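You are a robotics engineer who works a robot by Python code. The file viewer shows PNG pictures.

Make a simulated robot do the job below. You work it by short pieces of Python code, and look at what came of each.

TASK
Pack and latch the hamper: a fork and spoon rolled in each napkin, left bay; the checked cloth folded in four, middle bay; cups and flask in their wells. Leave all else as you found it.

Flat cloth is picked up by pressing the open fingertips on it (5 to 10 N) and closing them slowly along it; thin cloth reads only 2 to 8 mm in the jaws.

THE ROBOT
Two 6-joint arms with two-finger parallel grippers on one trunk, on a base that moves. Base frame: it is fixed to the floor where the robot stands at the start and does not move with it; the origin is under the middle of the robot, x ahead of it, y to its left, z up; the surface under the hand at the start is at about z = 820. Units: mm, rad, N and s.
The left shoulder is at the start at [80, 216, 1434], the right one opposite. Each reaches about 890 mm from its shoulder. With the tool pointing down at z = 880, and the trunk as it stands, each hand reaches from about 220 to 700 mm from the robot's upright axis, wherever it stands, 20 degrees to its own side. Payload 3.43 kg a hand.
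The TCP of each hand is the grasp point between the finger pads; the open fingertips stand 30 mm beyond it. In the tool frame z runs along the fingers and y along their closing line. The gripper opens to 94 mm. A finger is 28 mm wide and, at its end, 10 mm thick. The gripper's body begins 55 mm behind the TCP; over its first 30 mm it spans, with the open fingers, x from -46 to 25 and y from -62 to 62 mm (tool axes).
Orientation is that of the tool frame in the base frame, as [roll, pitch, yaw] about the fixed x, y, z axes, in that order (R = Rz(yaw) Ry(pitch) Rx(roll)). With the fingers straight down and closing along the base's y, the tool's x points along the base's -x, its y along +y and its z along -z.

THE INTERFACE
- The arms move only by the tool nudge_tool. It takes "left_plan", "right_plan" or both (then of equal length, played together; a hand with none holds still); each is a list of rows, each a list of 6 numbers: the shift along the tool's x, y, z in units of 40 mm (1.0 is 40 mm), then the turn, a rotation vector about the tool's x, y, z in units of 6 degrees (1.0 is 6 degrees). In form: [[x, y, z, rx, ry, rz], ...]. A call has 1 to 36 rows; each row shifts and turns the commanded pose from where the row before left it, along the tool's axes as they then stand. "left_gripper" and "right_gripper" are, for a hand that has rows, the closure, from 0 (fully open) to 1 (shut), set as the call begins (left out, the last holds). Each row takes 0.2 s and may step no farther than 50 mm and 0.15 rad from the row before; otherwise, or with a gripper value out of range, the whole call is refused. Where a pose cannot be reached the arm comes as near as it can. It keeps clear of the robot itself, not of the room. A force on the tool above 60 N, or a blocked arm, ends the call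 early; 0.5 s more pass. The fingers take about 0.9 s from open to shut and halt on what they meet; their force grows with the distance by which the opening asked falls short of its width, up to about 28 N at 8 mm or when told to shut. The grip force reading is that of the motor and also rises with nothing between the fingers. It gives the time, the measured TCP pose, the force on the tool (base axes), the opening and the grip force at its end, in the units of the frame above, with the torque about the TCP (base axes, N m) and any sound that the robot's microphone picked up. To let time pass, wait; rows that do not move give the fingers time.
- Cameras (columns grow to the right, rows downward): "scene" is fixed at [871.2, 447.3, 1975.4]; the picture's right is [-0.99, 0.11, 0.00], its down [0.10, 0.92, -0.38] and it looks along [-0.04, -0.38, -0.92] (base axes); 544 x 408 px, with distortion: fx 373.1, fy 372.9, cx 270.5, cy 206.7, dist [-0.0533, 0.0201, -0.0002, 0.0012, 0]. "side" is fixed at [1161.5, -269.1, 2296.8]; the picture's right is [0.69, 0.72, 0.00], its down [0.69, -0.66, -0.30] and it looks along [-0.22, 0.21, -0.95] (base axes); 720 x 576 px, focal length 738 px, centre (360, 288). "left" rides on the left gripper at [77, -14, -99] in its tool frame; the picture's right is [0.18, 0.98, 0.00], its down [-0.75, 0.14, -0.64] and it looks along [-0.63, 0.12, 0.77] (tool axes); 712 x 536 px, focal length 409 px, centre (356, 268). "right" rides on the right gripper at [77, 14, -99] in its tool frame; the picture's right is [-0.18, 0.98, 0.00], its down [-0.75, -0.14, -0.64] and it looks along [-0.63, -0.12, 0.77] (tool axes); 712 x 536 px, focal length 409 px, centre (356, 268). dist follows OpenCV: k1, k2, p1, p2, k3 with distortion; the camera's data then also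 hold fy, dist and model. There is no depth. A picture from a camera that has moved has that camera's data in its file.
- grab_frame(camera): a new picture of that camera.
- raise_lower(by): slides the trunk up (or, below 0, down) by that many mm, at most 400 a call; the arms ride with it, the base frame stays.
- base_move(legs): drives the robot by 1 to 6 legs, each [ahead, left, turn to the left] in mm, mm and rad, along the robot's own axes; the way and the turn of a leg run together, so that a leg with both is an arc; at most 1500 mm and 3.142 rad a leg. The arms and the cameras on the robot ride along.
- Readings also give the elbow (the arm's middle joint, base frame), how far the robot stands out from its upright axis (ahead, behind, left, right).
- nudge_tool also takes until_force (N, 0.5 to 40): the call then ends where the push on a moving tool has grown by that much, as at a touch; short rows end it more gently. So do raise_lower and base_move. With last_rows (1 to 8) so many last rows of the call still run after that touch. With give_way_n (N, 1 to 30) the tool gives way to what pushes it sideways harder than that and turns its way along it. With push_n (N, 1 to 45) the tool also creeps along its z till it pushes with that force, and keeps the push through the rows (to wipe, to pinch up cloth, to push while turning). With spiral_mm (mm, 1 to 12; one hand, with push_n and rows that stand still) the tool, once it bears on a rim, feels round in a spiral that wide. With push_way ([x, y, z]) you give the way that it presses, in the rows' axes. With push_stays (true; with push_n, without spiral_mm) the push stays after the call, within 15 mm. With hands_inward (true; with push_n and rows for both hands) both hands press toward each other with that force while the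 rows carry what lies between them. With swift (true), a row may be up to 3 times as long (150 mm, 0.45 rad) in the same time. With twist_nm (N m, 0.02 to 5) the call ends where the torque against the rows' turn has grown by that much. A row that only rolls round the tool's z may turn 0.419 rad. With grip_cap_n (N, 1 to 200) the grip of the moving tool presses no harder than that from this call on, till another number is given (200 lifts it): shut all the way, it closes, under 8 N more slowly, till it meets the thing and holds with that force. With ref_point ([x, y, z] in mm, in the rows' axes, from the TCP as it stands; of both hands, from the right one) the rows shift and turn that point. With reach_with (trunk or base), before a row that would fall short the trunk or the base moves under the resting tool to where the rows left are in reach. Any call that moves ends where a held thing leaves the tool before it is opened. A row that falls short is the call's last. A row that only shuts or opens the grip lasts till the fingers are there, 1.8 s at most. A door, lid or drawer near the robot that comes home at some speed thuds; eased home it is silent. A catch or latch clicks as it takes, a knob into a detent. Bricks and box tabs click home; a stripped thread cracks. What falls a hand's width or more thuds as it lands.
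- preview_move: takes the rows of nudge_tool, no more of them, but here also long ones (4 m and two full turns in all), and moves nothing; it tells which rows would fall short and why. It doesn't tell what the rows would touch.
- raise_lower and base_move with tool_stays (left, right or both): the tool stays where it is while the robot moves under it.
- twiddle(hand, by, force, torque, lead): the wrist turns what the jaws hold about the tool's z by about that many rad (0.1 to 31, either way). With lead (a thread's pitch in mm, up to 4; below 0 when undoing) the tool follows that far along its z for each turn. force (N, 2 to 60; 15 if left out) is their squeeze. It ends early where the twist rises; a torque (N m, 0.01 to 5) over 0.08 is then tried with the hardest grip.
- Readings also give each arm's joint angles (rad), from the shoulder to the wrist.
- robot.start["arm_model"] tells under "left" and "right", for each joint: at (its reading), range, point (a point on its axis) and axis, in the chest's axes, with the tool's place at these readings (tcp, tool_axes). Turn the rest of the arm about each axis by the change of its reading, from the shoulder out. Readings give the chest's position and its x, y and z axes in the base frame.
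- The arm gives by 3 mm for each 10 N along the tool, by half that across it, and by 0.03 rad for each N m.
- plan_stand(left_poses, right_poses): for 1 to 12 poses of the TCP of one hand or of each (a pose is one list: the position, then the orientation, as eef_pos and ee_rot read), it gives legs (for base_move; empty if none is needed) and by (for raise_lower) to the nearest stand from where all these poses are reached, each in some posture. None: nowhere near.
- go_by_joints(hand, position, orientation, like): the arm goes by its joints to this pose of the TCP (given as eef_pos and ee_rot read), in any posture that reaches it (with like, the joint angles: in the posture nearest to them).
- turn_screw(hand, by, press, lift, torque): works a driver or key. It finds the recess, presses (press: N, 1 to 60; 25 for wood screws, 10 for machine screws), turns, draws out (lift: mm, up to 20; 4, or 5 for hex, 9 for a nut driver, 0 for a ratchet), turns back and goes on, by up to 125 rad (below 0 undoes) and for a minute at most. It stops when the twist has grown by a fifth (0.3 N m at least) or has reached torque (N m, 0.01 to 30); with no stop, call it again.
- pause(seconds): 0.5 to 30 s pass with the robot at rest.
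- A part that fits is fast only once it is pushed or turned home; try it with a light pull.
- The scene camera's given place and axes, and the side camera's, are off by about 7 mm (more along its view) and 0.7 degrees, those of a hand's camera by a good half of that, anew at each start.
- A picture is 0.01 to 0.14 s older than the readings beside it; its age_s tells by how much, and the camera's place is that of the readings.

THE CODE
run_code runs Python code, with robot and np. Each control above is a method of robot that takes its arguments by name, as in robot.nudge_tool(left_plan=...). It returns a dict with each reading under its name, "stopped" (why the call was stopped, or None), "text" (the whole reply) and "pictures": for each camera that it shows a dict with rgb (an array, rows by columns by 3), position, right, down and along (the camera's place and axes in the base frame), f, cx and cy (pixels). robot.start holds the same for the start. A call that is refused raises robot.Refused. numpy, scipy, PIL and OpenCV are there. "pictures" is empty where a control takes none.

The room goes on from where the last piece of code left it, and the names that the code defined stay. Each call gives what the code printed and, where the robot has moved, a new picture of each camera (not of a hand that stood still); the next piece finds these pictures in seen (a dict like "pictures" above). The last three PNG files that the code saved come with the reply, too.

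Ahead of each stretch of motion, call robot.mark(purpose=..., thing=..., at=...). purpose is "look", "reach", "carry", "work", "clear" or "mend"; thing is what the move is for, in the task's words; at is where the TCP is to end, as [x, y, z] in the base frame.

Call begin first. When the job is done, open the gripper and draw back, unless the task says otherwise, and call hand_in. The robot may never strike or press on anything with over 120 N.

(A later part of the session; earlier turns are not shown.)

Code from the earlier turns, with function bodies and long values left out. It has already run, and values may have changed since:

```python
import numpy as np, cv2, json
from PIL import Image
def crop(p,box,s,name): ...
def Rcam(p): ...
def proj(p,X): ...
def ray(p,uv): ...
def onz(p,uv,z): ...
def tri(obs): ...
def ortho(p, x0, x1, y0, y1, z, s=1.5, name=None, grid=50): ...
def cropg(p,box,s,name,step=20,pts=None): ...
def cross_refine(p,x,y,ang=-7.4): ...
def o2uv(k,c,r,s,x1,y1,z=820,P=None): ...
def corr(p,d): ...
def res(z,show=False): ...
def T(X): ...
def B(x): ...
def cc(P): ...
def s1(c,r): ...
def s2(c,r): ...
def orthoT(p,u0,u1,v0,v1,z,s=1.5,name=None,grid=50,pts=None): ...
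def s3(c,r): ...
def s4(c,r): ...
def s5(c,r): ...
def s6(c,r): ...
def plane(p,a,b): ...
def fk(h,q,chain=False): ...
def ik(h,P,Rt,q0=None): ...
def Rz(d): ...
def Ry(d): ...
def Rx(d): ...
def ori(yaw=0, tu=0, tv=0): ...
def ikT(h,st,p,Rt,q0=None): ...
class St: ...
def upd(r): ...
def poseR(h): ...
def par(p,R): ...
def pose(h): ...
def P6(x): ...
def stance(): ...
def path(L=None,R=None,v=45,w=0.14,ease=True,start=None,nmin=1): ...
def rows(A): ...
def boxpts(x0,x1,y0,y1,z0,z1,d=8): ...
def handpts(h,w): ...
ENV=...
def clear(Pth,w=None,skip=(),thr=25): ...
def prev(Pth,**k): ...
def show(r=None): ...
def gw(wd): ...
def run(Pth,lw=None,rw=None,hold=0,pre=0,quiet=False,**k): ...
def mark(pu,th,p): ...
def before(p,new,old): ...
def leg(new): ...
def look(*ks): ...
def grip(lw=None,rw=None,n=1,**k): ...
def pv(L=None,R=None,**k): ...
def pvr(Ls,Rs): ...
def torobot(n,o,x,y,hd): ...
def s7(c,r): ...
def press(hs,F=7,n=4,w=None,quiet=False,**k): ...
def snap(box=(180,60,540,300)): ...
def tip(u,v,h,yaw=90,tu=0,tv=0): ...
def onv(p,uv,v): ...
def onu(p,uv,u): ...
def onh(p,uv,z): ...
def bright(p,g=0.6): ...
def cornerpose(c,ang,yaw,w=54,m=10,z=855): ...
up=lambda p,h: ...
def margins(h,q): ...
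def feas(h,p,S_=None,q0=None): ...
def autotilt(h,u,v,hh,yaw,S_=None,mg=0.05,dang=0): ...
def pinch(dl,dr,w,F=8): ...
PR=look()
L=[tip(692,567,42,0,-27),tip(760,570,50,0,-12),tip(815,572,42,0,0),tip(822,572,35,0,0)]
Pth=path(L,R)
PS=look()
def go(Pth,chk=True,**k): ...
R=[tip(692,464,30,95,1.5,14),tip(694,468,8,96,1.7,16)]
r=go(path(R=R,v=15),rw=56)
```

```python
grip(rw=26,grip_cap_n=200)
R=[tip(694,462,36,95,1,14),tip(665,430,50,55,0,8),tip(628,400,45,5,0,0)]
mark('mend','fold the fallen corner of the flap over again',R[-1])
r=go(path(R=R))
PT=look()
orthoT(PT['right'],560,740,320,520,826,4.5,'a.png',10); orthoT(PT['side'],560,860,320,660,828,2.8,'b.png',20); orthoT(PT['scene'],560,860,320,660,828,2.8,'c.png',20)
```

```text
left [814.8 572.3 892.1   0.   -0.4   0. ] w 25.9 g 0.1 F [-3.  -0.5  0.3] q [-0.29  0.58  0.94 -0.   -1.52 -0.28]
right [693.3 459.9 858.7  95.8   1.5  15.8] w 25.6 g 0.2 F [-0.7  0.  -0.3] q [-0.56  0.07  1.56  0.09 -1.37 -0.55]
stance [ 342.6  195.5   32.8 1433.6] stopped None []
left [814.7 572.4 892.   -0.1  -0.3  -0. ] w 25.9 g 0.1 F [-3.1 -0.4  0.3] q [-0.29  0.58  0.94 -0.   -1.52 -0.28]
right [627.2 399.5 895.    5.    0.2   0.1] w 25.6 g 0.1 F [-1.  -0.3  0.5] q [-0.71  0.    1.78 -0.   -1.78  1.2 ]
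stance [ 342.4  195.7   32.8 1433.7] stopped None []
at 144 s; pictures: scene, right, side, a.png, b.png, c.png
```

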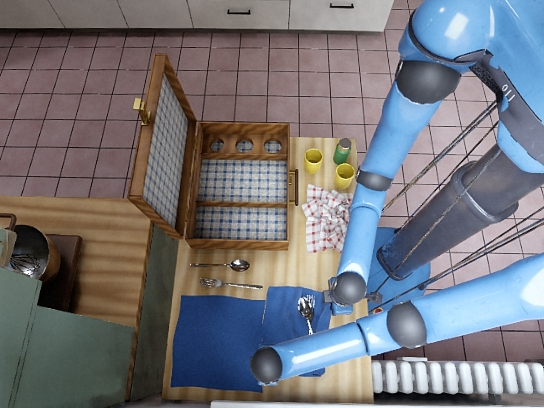

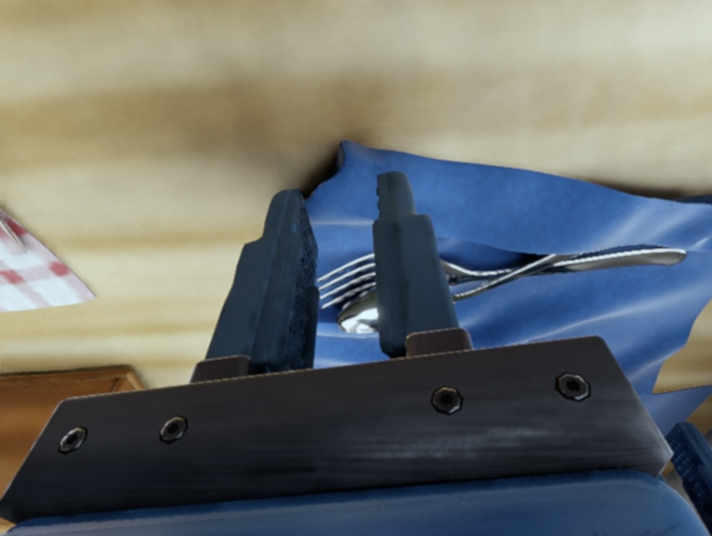

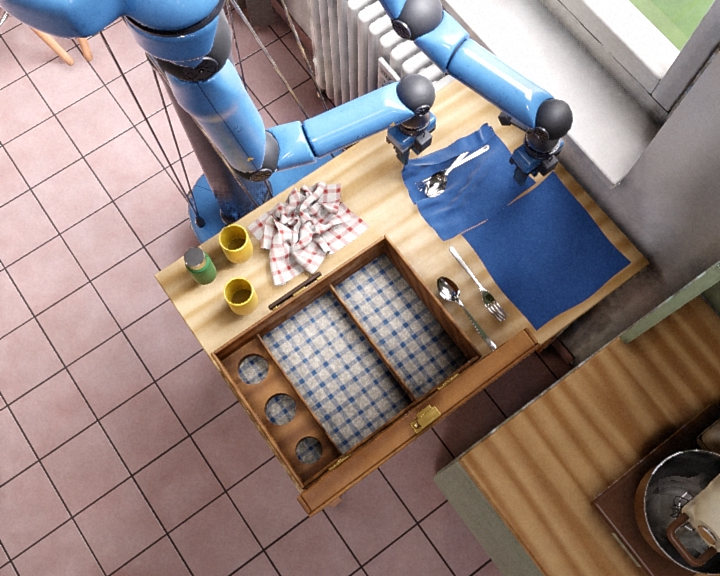

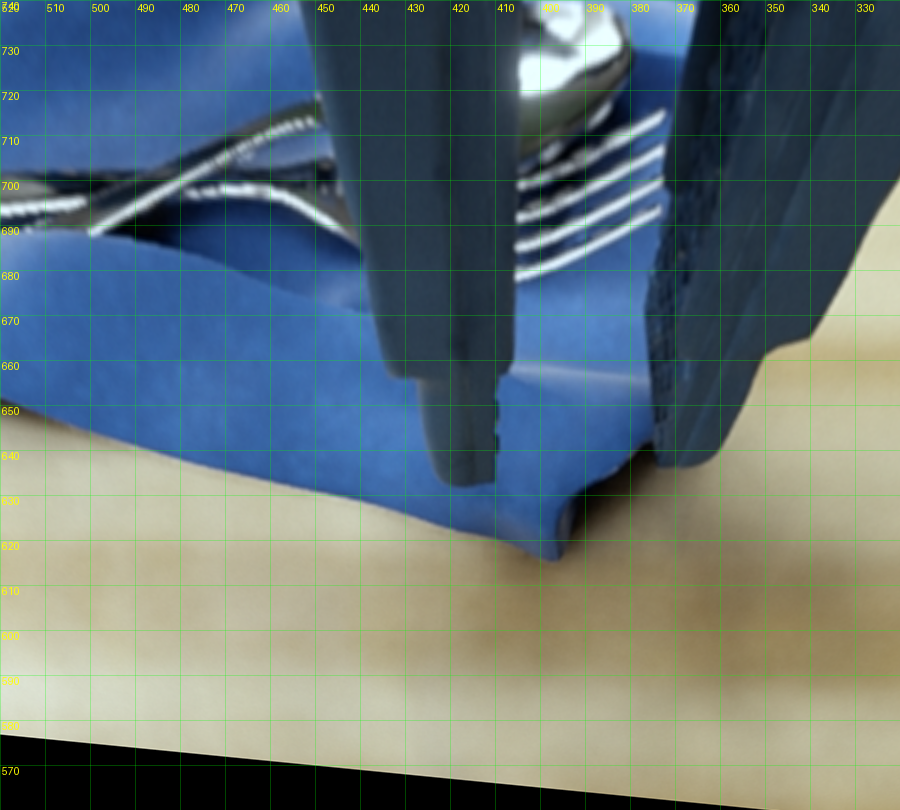

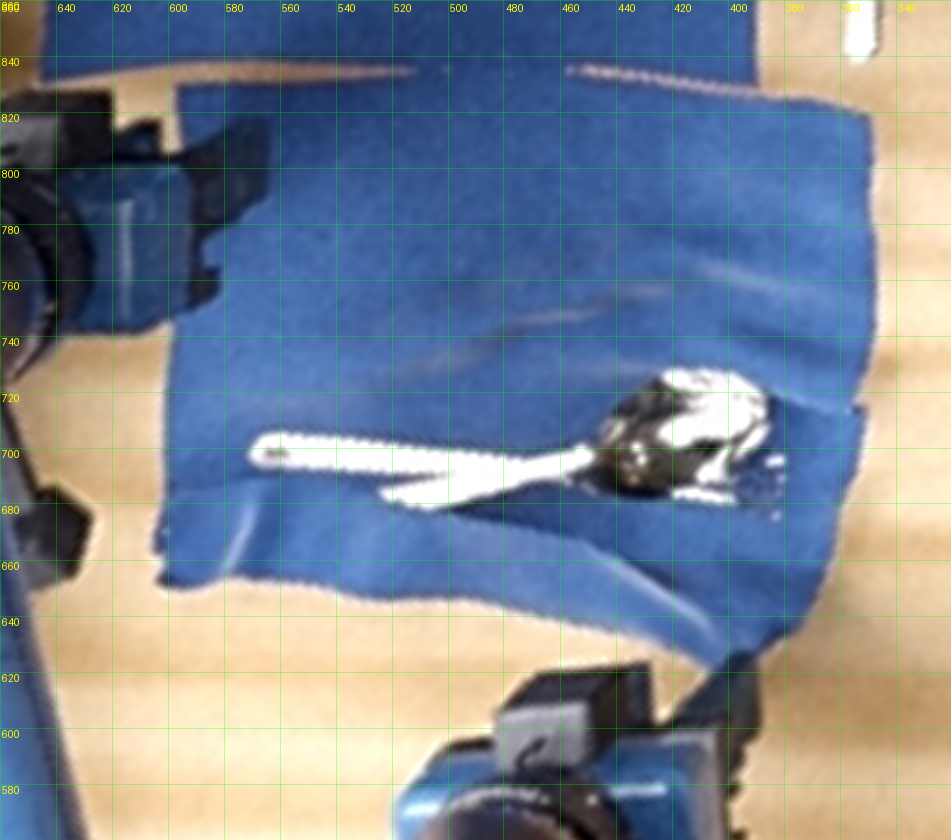

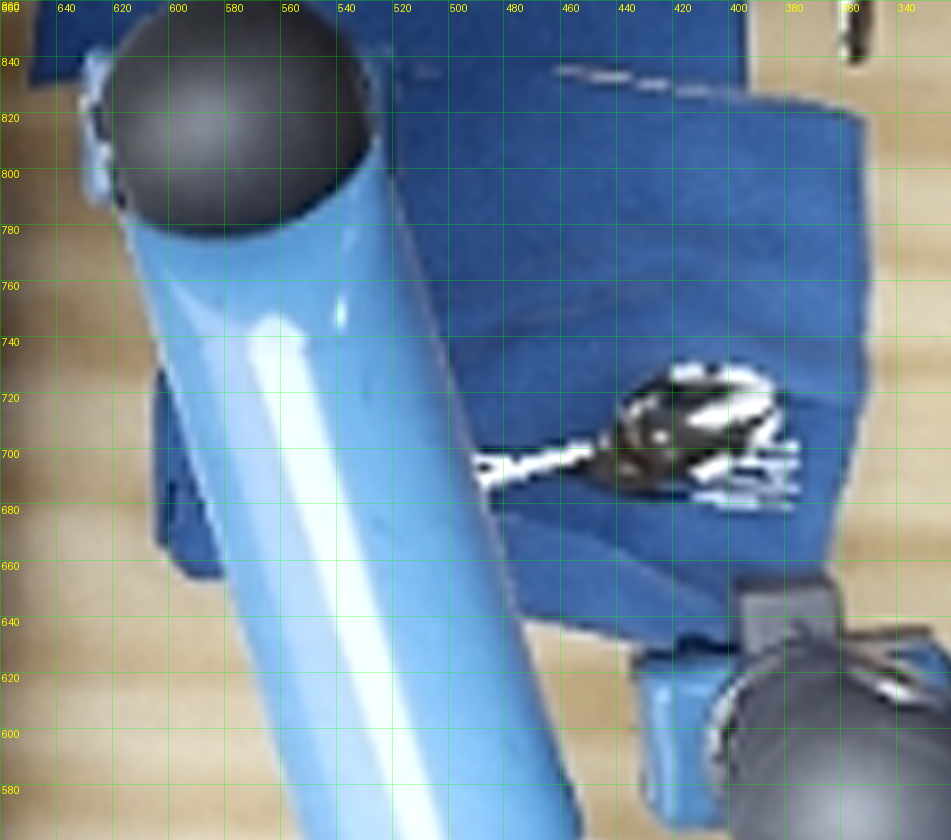

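```python
p=look('scene','side','left','right')
import inspect
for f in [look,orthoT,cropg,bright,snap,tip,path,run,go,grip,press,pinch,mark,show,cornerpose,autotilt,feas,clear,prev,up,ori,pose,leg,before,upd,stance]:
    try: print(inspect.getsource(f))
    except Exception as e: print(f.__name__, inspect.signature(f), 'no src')
show()
orthoT(p['side'],520,1120,250,690,825,2.0,'o_side.png',50)
```

```text
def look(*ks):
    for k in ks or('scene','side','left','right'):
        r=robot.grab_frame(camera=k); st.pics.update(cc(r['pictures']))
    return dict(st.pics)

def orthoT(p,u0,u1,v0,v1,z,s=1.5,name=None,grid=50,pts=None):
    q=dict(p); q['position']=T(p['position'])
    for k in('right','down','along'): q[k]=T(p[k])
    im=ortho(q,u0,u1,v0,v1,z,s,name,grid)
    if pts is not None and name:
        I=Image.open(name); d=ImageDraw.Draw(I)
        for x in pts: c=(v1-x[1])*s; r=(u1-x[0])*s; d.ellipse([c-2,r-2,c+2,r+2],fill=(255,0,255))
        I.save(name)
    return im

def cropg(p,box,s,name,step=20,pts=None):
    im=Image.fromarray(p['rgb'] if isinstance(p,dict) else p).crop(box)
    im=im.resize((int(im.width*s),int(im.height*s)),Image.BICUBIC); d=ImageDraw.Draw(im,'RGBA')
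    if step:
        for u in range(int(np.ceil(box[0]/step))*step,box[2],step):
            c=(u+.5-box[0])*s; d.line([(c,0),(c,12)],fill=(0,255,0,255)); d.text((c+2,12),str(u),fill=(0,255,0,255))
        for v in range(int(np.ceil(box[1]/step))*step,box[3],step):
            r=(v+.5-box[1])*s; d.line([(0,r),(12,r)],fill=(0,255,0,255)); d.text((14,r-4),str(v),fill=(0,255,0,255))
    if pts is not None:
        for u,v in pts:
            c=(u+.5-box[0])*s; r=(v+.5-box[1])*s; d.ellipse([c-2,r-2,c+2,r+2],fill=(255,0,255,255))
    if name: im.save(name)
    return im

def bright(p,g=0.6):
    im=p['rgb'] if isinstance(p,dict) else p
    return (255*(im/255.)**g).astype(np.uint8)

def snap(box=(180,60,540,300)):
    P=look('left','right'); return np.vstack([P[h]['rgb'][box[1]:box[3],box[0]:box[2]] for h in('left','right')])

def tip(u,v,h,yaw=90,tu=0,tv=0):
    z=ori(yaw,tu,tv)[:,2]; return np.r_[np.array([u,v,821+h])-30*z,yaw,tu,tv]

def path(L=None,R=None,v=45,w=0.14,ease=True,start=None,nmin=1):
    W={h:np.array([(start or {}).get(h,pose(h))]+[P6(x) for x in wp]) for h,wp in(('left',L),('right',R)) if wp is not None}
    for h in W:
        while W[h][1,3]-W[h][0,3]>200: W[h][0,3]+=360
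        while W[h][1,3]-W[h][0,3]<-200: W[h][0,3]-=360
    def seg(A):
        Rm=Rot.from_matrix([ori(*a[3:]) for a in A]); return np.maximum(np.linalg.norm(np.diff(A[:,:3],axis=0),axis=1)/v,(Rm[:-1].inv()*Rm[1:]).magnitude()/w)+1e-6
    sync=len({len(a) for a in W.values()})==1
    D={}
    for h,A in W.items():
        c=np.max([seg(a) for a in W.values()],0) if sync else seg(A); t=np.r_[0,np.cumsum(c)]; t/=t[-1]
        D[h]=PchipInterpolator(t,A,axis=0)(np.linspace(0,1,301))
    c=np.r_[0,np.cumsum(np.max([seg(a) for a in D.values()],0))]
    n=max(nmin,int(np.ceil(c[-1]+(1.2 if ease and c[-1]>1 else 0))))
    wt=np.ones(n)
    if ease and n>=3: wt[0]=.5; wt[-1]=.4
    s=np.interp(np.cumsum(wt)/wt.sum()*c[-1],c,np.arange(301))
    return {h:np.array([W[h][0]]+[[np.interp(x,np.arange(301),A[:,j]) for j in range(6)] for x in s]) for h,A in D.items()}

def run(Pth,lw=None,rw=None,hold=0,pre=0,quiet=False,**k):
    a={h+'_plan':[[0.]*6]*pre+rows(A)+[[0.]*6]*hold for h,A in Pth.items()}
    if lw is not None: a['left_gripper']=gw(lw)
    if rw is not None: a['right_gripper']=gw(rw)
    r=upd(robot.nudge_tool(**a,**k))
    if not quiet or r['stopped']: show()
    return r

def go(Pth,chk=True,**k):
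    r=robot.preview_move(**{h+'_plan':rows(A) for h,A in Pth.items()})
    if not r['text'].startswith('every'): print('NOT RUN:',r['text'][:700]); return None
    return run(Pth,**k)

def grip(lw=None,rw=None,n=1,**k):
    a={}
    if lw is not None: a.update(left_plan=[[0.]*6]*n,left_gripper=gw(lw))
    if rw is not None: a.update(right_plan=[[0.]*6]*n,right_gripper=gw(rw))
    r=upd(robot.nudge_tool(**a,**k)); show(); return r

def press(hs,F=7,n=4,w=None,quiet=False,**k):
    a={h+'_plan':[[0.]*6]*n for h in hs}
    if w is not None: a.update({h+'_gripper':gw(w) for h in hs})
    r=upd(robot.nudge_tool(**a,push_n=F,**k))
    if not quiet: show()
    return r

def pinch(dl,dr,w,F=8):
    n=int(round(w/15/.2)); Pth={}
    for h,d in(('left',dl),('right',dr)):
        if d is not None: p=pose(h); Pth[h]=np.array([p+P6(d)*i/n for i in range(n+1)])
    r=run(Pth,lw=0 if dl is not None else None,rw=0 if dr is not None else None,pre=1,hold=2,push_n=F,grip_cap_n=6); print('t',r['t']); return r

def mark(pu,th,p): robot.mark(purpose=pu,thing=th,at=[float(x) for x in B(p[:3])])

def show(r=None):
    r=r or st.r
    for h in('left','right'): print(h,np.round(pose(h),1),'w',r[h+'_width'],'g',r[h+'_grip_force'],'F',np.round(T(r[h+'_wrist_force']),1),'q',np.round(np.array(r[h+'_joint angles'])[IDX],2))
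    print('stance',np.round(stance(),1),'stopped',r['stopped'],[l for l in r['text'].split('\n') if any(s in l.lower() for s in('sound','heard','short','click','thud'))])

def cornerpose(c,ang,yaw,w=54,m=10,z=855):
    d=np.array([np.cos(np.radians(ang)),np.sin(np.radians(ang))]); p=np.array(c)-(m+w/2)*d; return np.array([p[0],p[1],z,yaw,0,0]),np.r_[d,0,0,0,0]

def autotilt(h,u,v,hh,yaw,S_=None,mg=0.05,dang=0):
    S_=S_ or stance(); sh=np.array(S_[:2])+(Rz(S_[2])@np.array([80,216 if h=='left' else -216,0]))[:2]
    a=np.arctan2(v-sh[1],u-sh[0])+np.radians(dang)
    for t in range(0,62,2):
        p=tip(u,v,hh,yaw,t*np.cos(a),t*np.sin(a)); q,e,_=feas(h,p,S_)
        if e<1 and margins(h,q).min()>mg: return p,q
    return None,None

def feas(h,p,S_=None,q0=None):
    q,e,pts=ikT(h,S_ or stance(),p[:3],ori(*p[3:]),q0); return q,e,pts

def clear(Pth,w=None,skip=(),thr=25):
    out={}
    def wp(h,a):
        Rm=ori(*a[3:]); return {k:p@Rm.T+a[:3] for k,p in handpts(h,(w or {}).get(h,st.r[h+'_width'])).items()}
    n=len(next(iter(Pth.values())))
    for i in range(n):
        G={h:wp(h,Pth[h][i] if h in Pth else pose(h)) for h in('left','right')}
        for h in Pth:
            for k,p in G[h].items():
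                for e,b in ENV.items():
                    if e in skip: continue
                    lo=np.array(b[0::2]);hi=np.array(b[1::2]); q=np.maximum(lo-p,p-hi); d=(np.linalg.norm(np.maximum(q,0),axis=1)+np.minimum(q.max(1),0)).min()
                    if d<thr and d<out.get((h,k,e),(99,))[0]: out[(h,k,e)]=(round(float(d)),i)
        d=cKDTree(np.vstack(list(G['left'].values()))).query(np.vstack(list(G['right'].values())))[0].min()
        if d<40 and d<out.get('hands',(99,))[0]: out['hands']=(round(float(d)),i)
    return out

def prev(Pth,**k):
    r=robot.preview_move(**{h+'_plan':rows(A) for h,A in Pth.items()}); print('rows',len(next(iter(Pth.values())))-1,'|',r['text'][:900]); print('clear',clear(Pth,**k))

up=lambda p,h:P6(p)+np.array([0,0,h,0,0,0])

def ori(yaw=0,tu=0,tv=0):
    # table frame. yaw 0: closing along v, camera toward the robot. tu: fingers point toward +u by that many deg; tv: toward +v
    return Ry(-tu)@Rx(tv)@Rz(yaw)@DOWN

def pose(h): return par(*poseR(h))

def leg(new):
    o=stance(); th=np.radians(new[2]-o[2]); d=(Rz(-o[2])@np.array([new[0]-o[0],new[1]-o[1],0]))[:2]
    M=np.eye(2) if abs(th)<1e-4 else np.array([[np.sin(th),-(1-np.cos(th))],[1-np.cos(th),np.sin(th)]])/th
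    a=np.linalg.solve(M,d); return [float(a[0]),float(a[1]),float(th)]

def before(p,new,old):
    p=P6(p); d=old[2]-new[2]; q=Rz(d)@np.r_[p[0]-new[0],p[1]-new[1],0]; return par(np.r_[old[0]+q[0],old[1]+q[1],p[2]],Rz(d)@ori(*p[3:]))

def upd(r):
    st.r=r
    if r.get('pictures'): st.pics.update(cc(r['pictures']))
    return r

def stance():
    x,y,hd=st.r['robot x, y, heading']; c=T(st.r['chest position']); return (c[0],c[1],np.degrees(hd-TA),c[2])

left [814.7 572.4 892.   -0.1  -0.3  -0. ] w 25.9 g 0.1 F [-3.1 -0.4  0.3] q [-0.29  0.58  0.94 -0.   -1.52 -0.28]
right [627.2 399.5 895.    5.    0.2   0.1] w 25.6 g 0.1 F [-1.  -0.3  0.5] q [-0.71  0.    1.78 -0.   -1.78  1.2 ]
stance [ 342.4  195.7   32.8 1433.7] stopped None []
at 144 s; pictures: o_side.png
```

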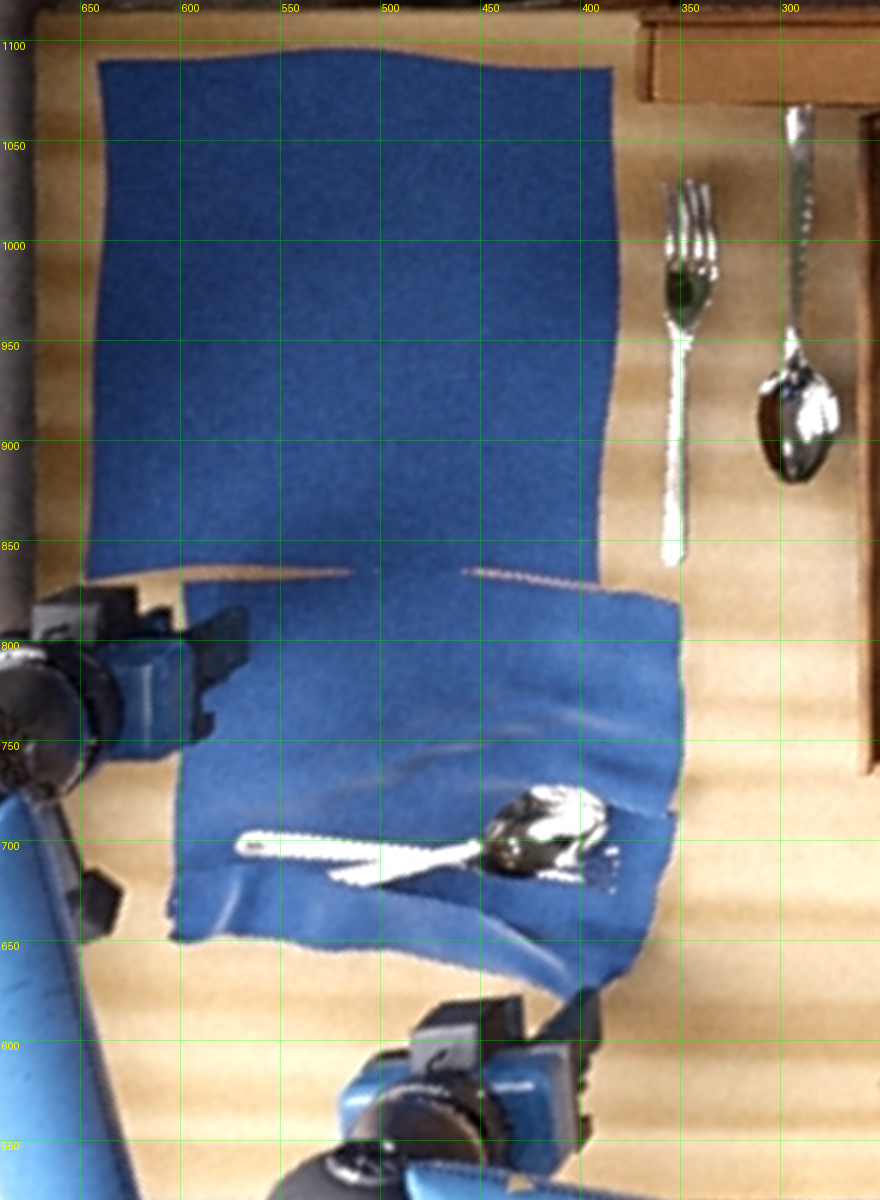

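```python
p=look('scene','side','left','right')
Image.fromarray(bright(p['left'],0.7)).resize((1068,804),Image.BICUBIC).save('l.png')
Image.fromarray(bright(p['right'],0.7)).resize((1068,804),Image.BICUBIC).save('r.png')
Image.fromarray(np.hstack([np.array(Image.fromarray(p['side']['rgb'])),np.array(Image.fromarray(p['scene']['rgb']).resize((768,576)))])).save('s.png')
print(ENV)
```

```text
{'sill': (-500, 956, 661, 900, 905, 949), 'wall': (-500, 1500, 695, 900, 0, 949), 'wall2': (950, 1500, 690, 900, 0, 2000), 'table': (517, 1114, -190, 674, 790, 820.5), 'hamL': (760, 1072, 227, 236, 820, 921), 'hamR': (760, 1072, -182, -173, 820, 921), 'hamN': (760, 769, -182, 236, 820, 921), 'hamF': (1063, 1072, -182, 236, 820, 921), 'lid': (1072, 1135, -182, 236, 921, 1235), 'divL': (760, 1072, 87, 93, 820, 870), 'divR': (760, 1072, -89, -83, 820, 870), 'cupA': (650, 711, -101, -39, 820, 897), 'cupB': (547, 608, -46, 15, 820, 897), 'flask': (558, 610, -131, -79, 820, 924), 'radiator': (-500, 600, 548, 680, 100, 810)}
at 144 s; pictures: l.png, r.png, s.png
```

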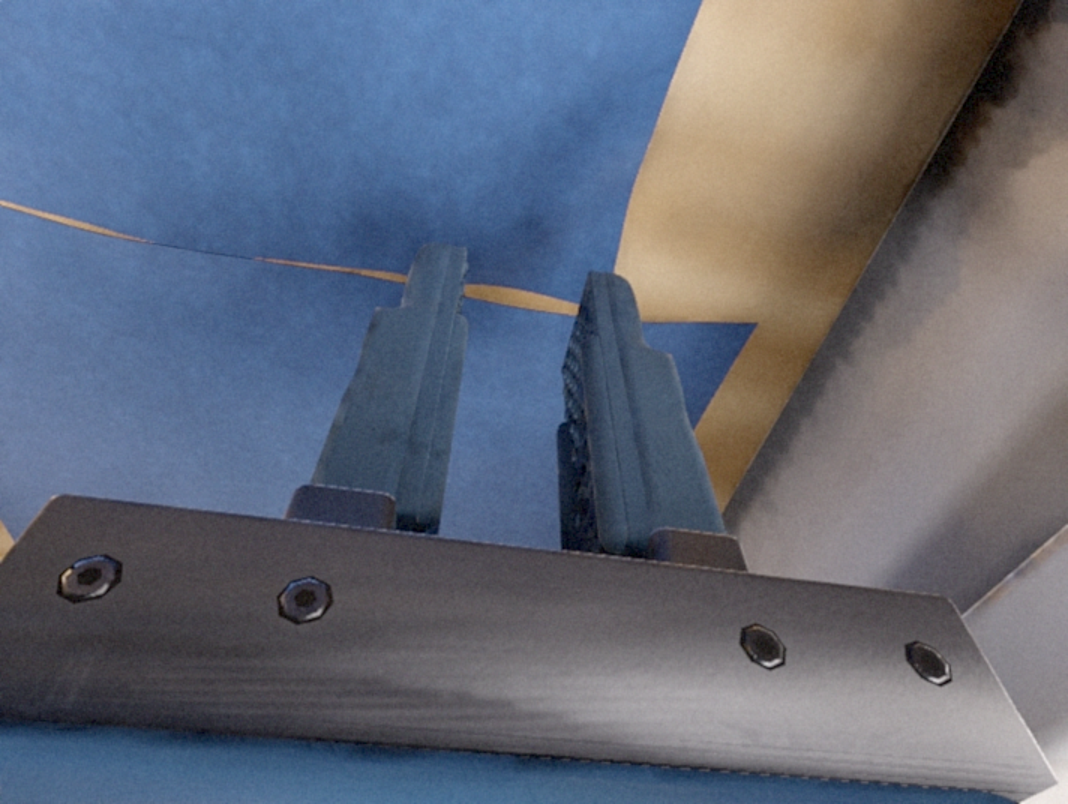

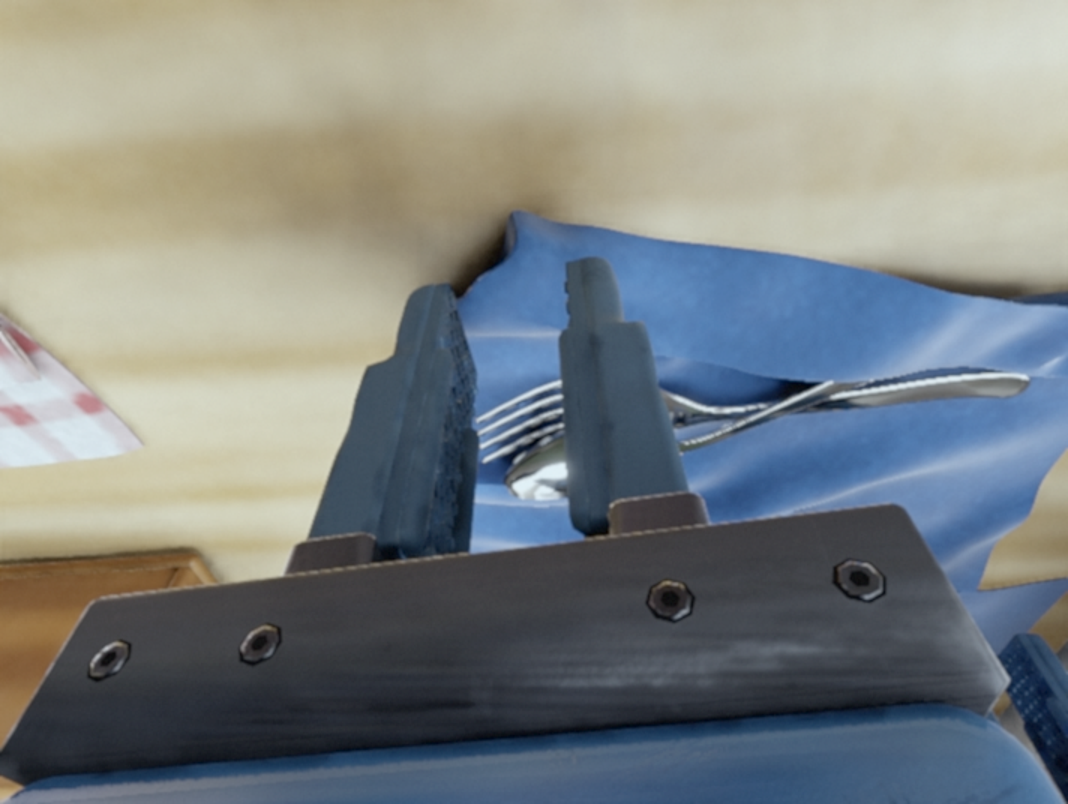

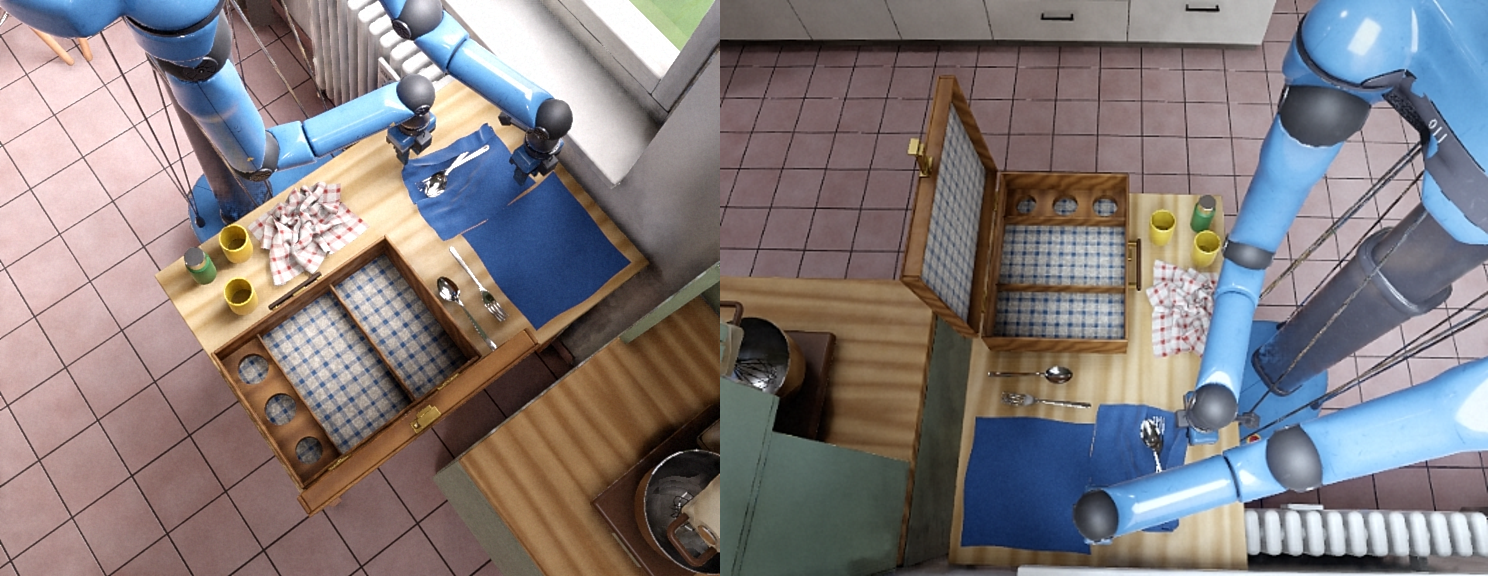

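```python
q=dict(p['right']); q['rgb']=bright(p['right'],0.7)
orthoT(q,590,760,340,620,832,3.5,'o_r.png',20)
orthoT(p['side'],590,760,340,620,832,3.5,'o_s.png',20)
orthoT(p['scene'],590,760,340,620,832,3.5,'o_c.png',20)
```

```text
at 144 s; pictures: o_r.png, o_s.png, o_c.png
```

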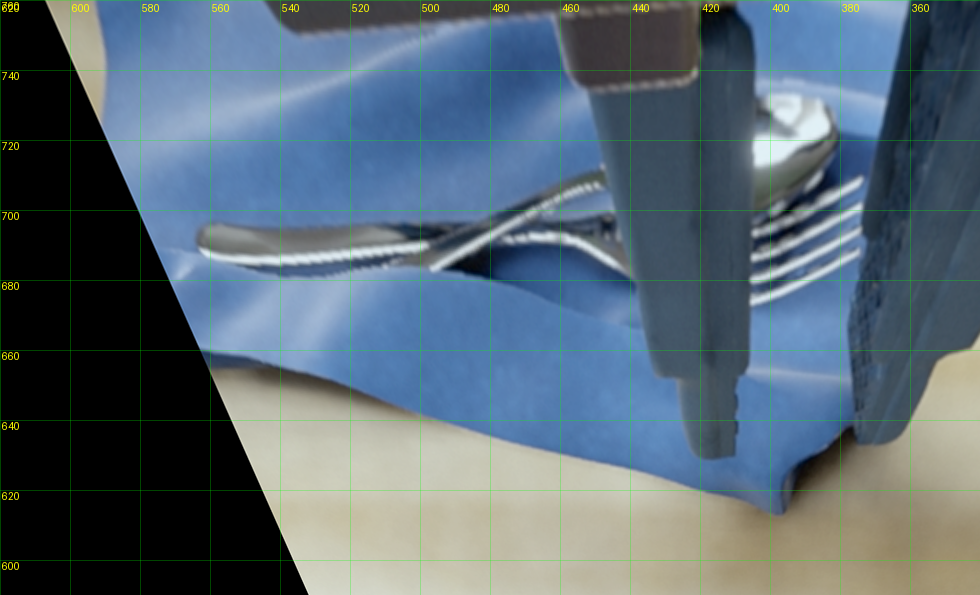

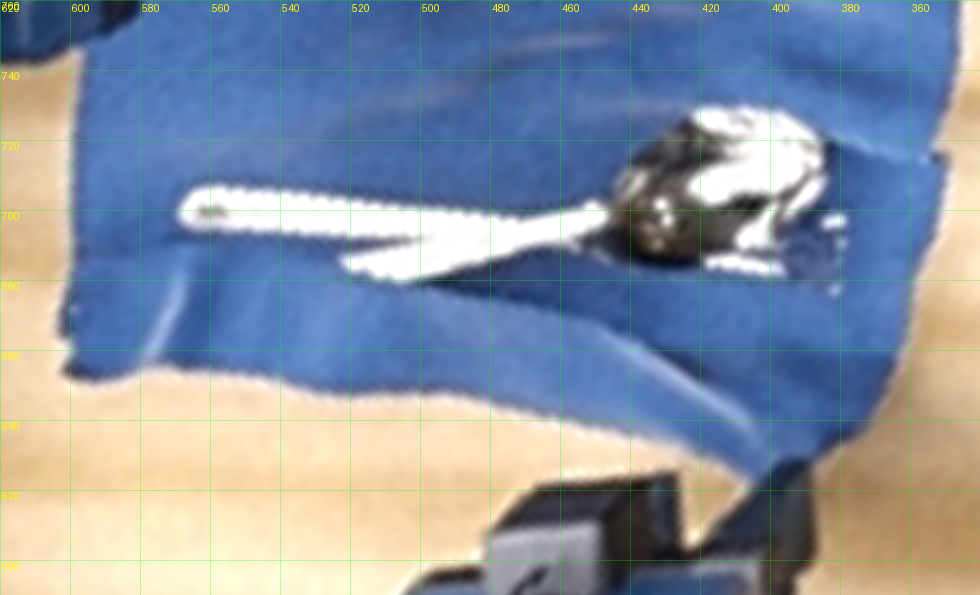

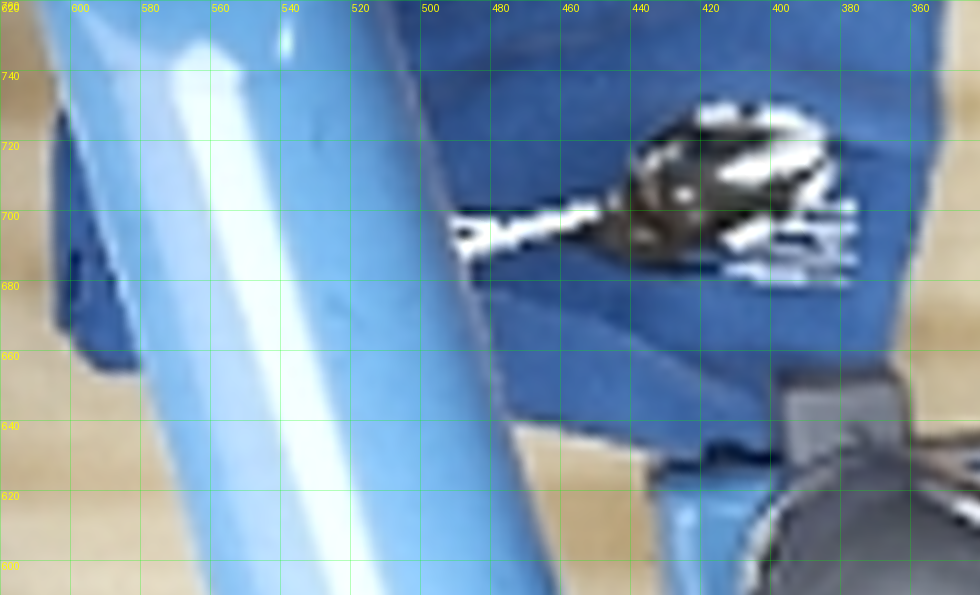

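```python
g=tip(695,467,5,96,0,10)
Pth=path(R=[tip(660,432,46,52,0,5),tip(695,463,26,96,0,10)],w=.2 if False else .14)
prev(Pth)
print(feas('right',g)[:2])
```

```text
rows 13 | every row is in reach
clear {('right', 'finger', 'table'): (24, 13)}
(array([-0.56978847,  0.13831927,  0.        ,  1.47735118,  0.07297435, -1.45728576, -0.53666144]), np.float64(1.7767002848265535e-13))
at 144 s; pictures: scene, side
```

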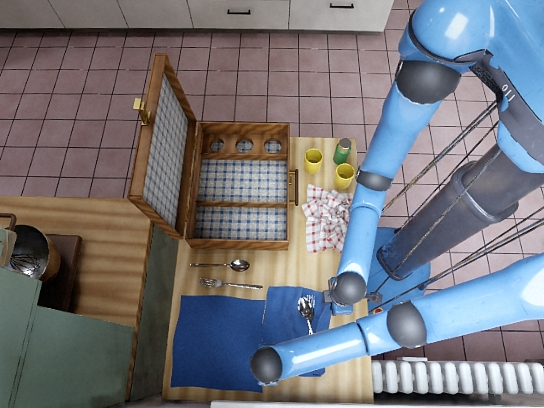

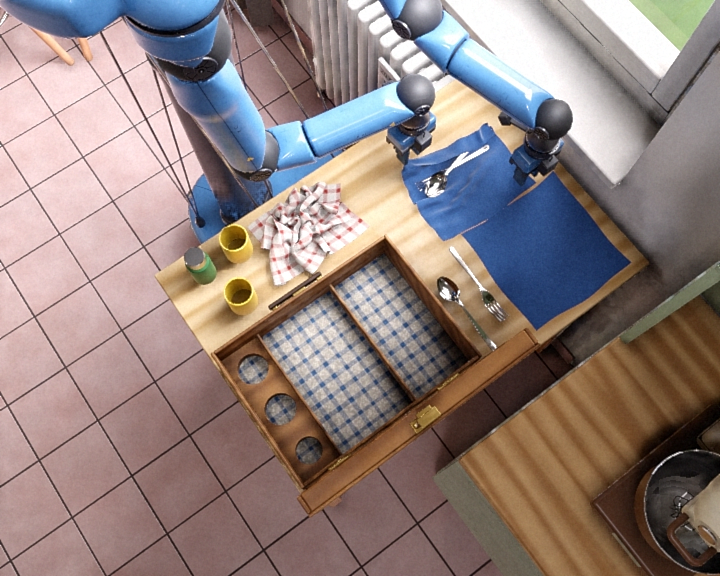

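```python
mark('mend','fork and spoon on the napkin',g)
go(Pth,rw=22)
p=look('right','side')
q=dict(p['right']); q['rgb']=bright(p['right'],0.7)
orthoT(q,620,770,360,620,832,3.5,'o_r.png',20)
```

```text
left [814.8 572.3 892.   -0.1  -0.4   0. ] w 25.9 g 0.0 F [-3.1 -0.4  0.4] q [-0.29  0.58  0.94 -0.   -1.52 -0.28]
right [694.9 458.4 876.8  96.3   0.    9.9] w 21.6 g 0.1 F [-2.1  0.1  0.8] q [-0.57  0.13  1.56  0.07 -1.53 -0.54]
stance [ 342.6  195.5   32.8 1433.7] stopped None []
at 147 s; pictures: scene, right, side, o_r.png
```

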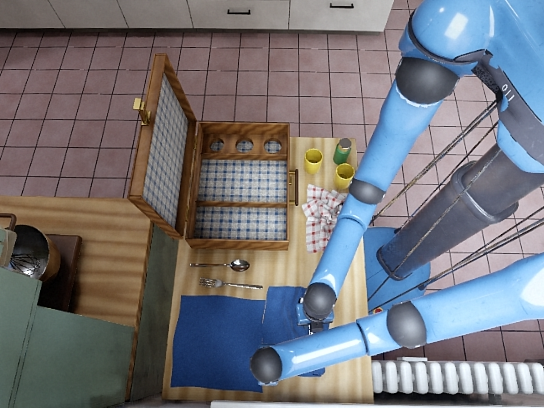

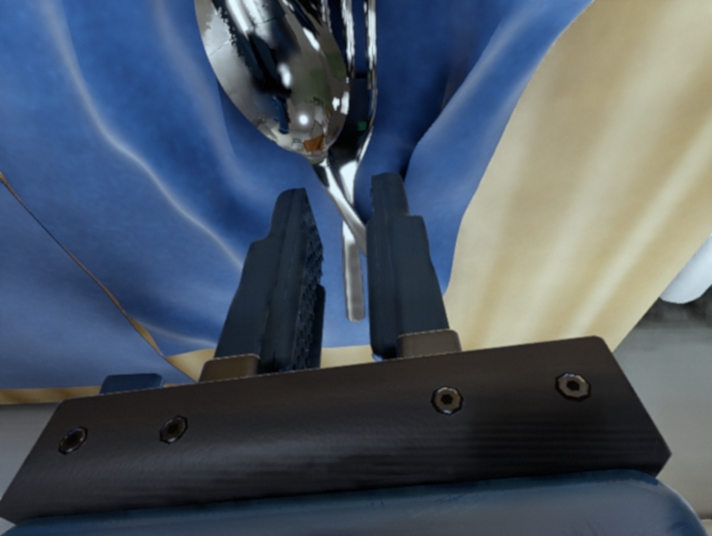

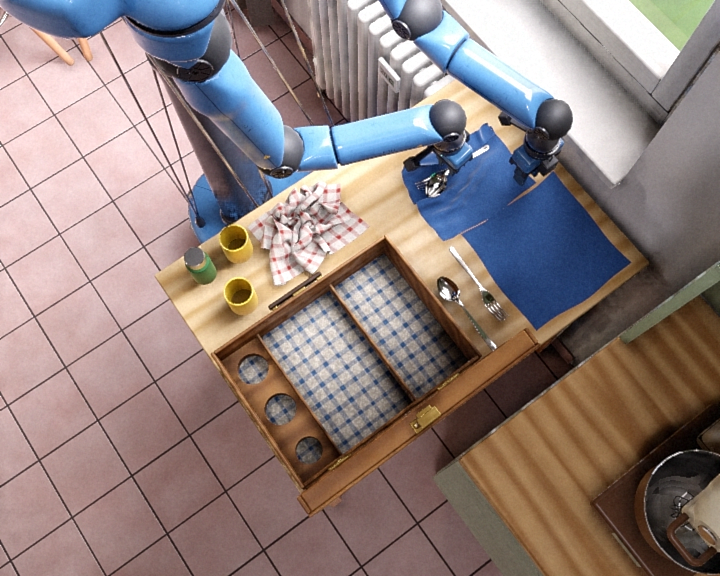

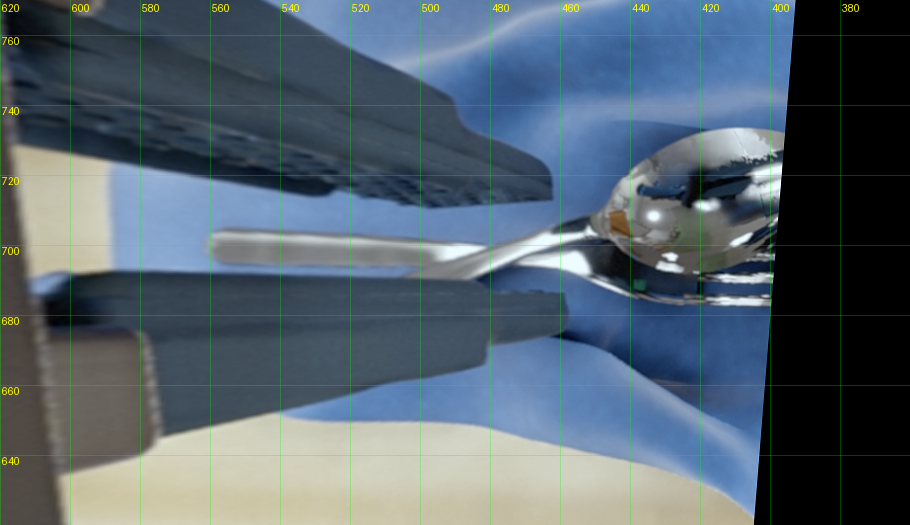

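```python
g=tip(695,469,5.5,96,0,10)
go(path(R=[g],v=20),quiet=True)
grip(rw=0,n=1,grip_cap_n=14)
p=look('right','side')
q=dict(p['right']); q['rgb']=bright(p['right'],0.7)
orthoT(p['side'],590,770,340,620,832,3.5,'o_s.png',20)
```

```text
left [814.6 572.3 892.1  -0.1  -0.3  -0. ] w 25.9 g 0.0 F [-3.  -0.5  0.4] q [-0.29  0.58  0.94 -0.   -1.52 -0.28]
right [695.4 463.5 855.9  95.9  -0.2  10.1] w 10.4 g 11.7 F [-1.3 -0.2  1.1] q [-0.57  0.14  1.48  0.08 -1.46 -0.54]
stance [ 342.4  195.4   32.8 1433.7] stopped None []
at 150 s; pictures: scene, right, side, o_s.png
```

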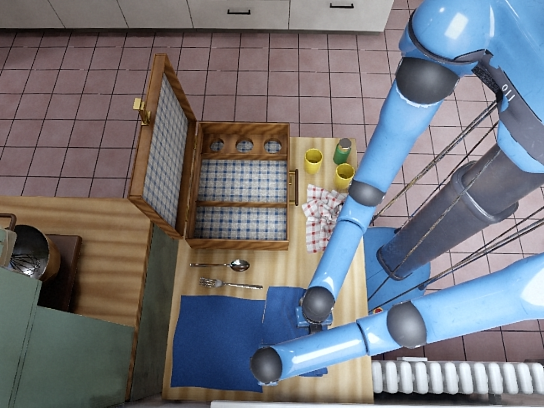

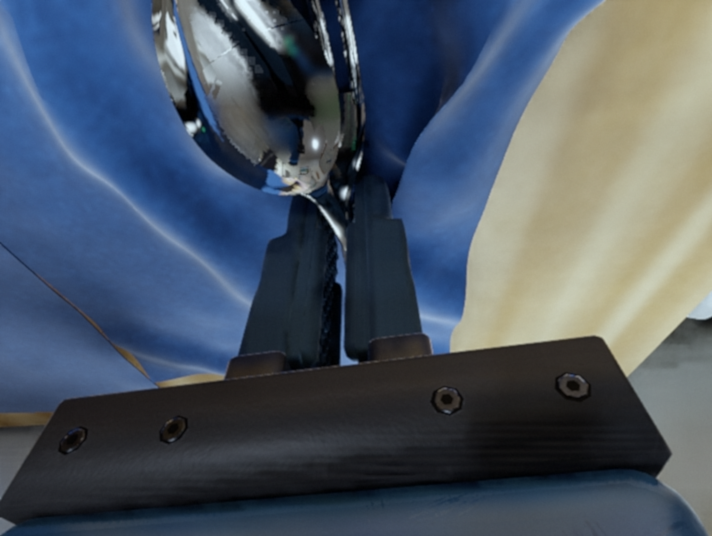

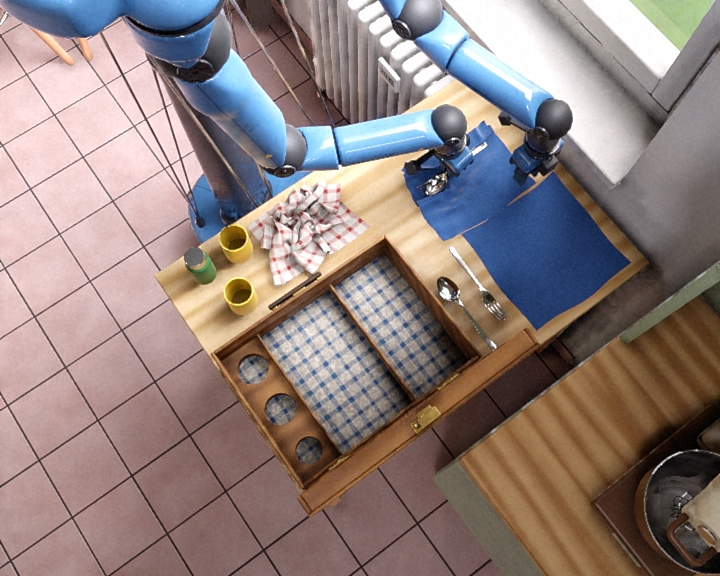

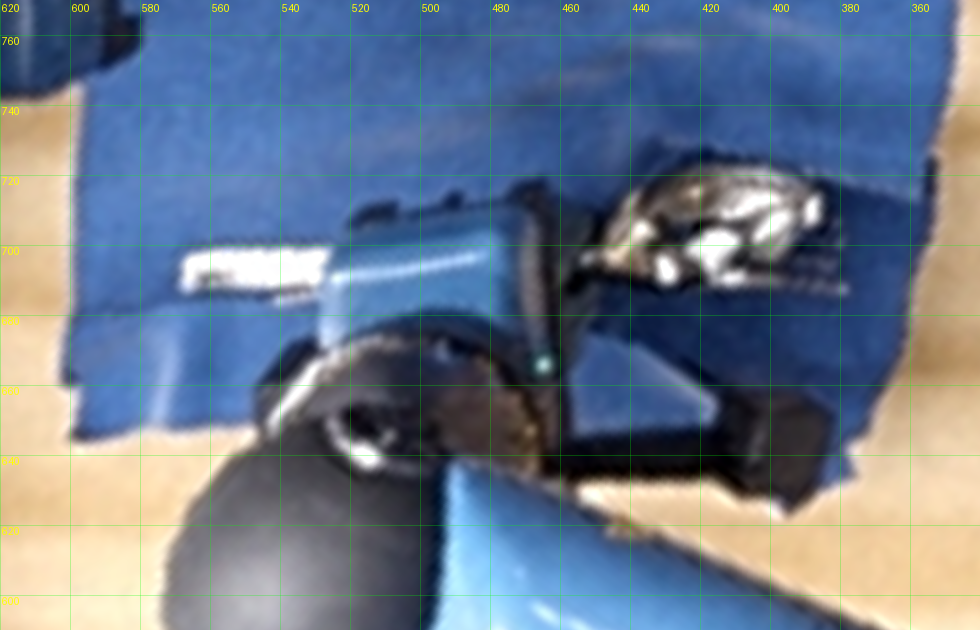

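```python
gl=tip(660,577,30,0); gr=tip(630,396,38,5)
Pth=path(L=[tip(800,572,41,0),tip(730,575,42,0),gl],R=[tip(695,465,36,93,0,9),tip(662,430,46,50,0,5),gr])
prev(Pth)
mark('reach','near edge of the napkin',gr)
grip(rw=20,n=1,grip_cap_n=200)
go(Pth,lw=34)
p=look('left','right','side')
orthoT(p['side'],590,770,340,620,832,3.5,'o_s.png',20)
```

```text
rows 13 | every row is in reach
clear {('right', 'finger', 'table'): (4, 0), 'hands': (39, 3), ('left', 'body', 'sill'): (22, 11)}
left [814.7 572.3 892.1  -0.1  -0.3  -0. ] w 25.9 g 0.1 F [-3.1 -0.5  0.3] q [-0.29  0.58  0.94 -0.   -1.52 -0.28]
right [694.5 463.6 855.5  95.9  -0.2  10.1] w 20.2 g 0.0 F [-0.8 -0.3  0. ] q [-0.57  0.14  1.48  0.08 -1.46 -0.53]
stance [ 342.4  195.5   32.8 1433.6] stopped None []
left [659.7 576.9 880.7  -0.1   0.2  -0. ] w 33.8 g 0.1 F [0.6 0.5 0.2] q [-0.17  0.12  1.6   0.   -1.71 -0.4 ]
right [629.6 396.6 889.2   4.8   0.   -0. ] w 20.2 g 0.1 F [-0.7  0.9  0.5] q [-0.7  -0.    1.76  0.   -1.76  1.19]
stance [ 342.4  195.5   32.8 1433.7] stopped None []
at 154 s; pictures: scene, right, left, side, o_s.png
```

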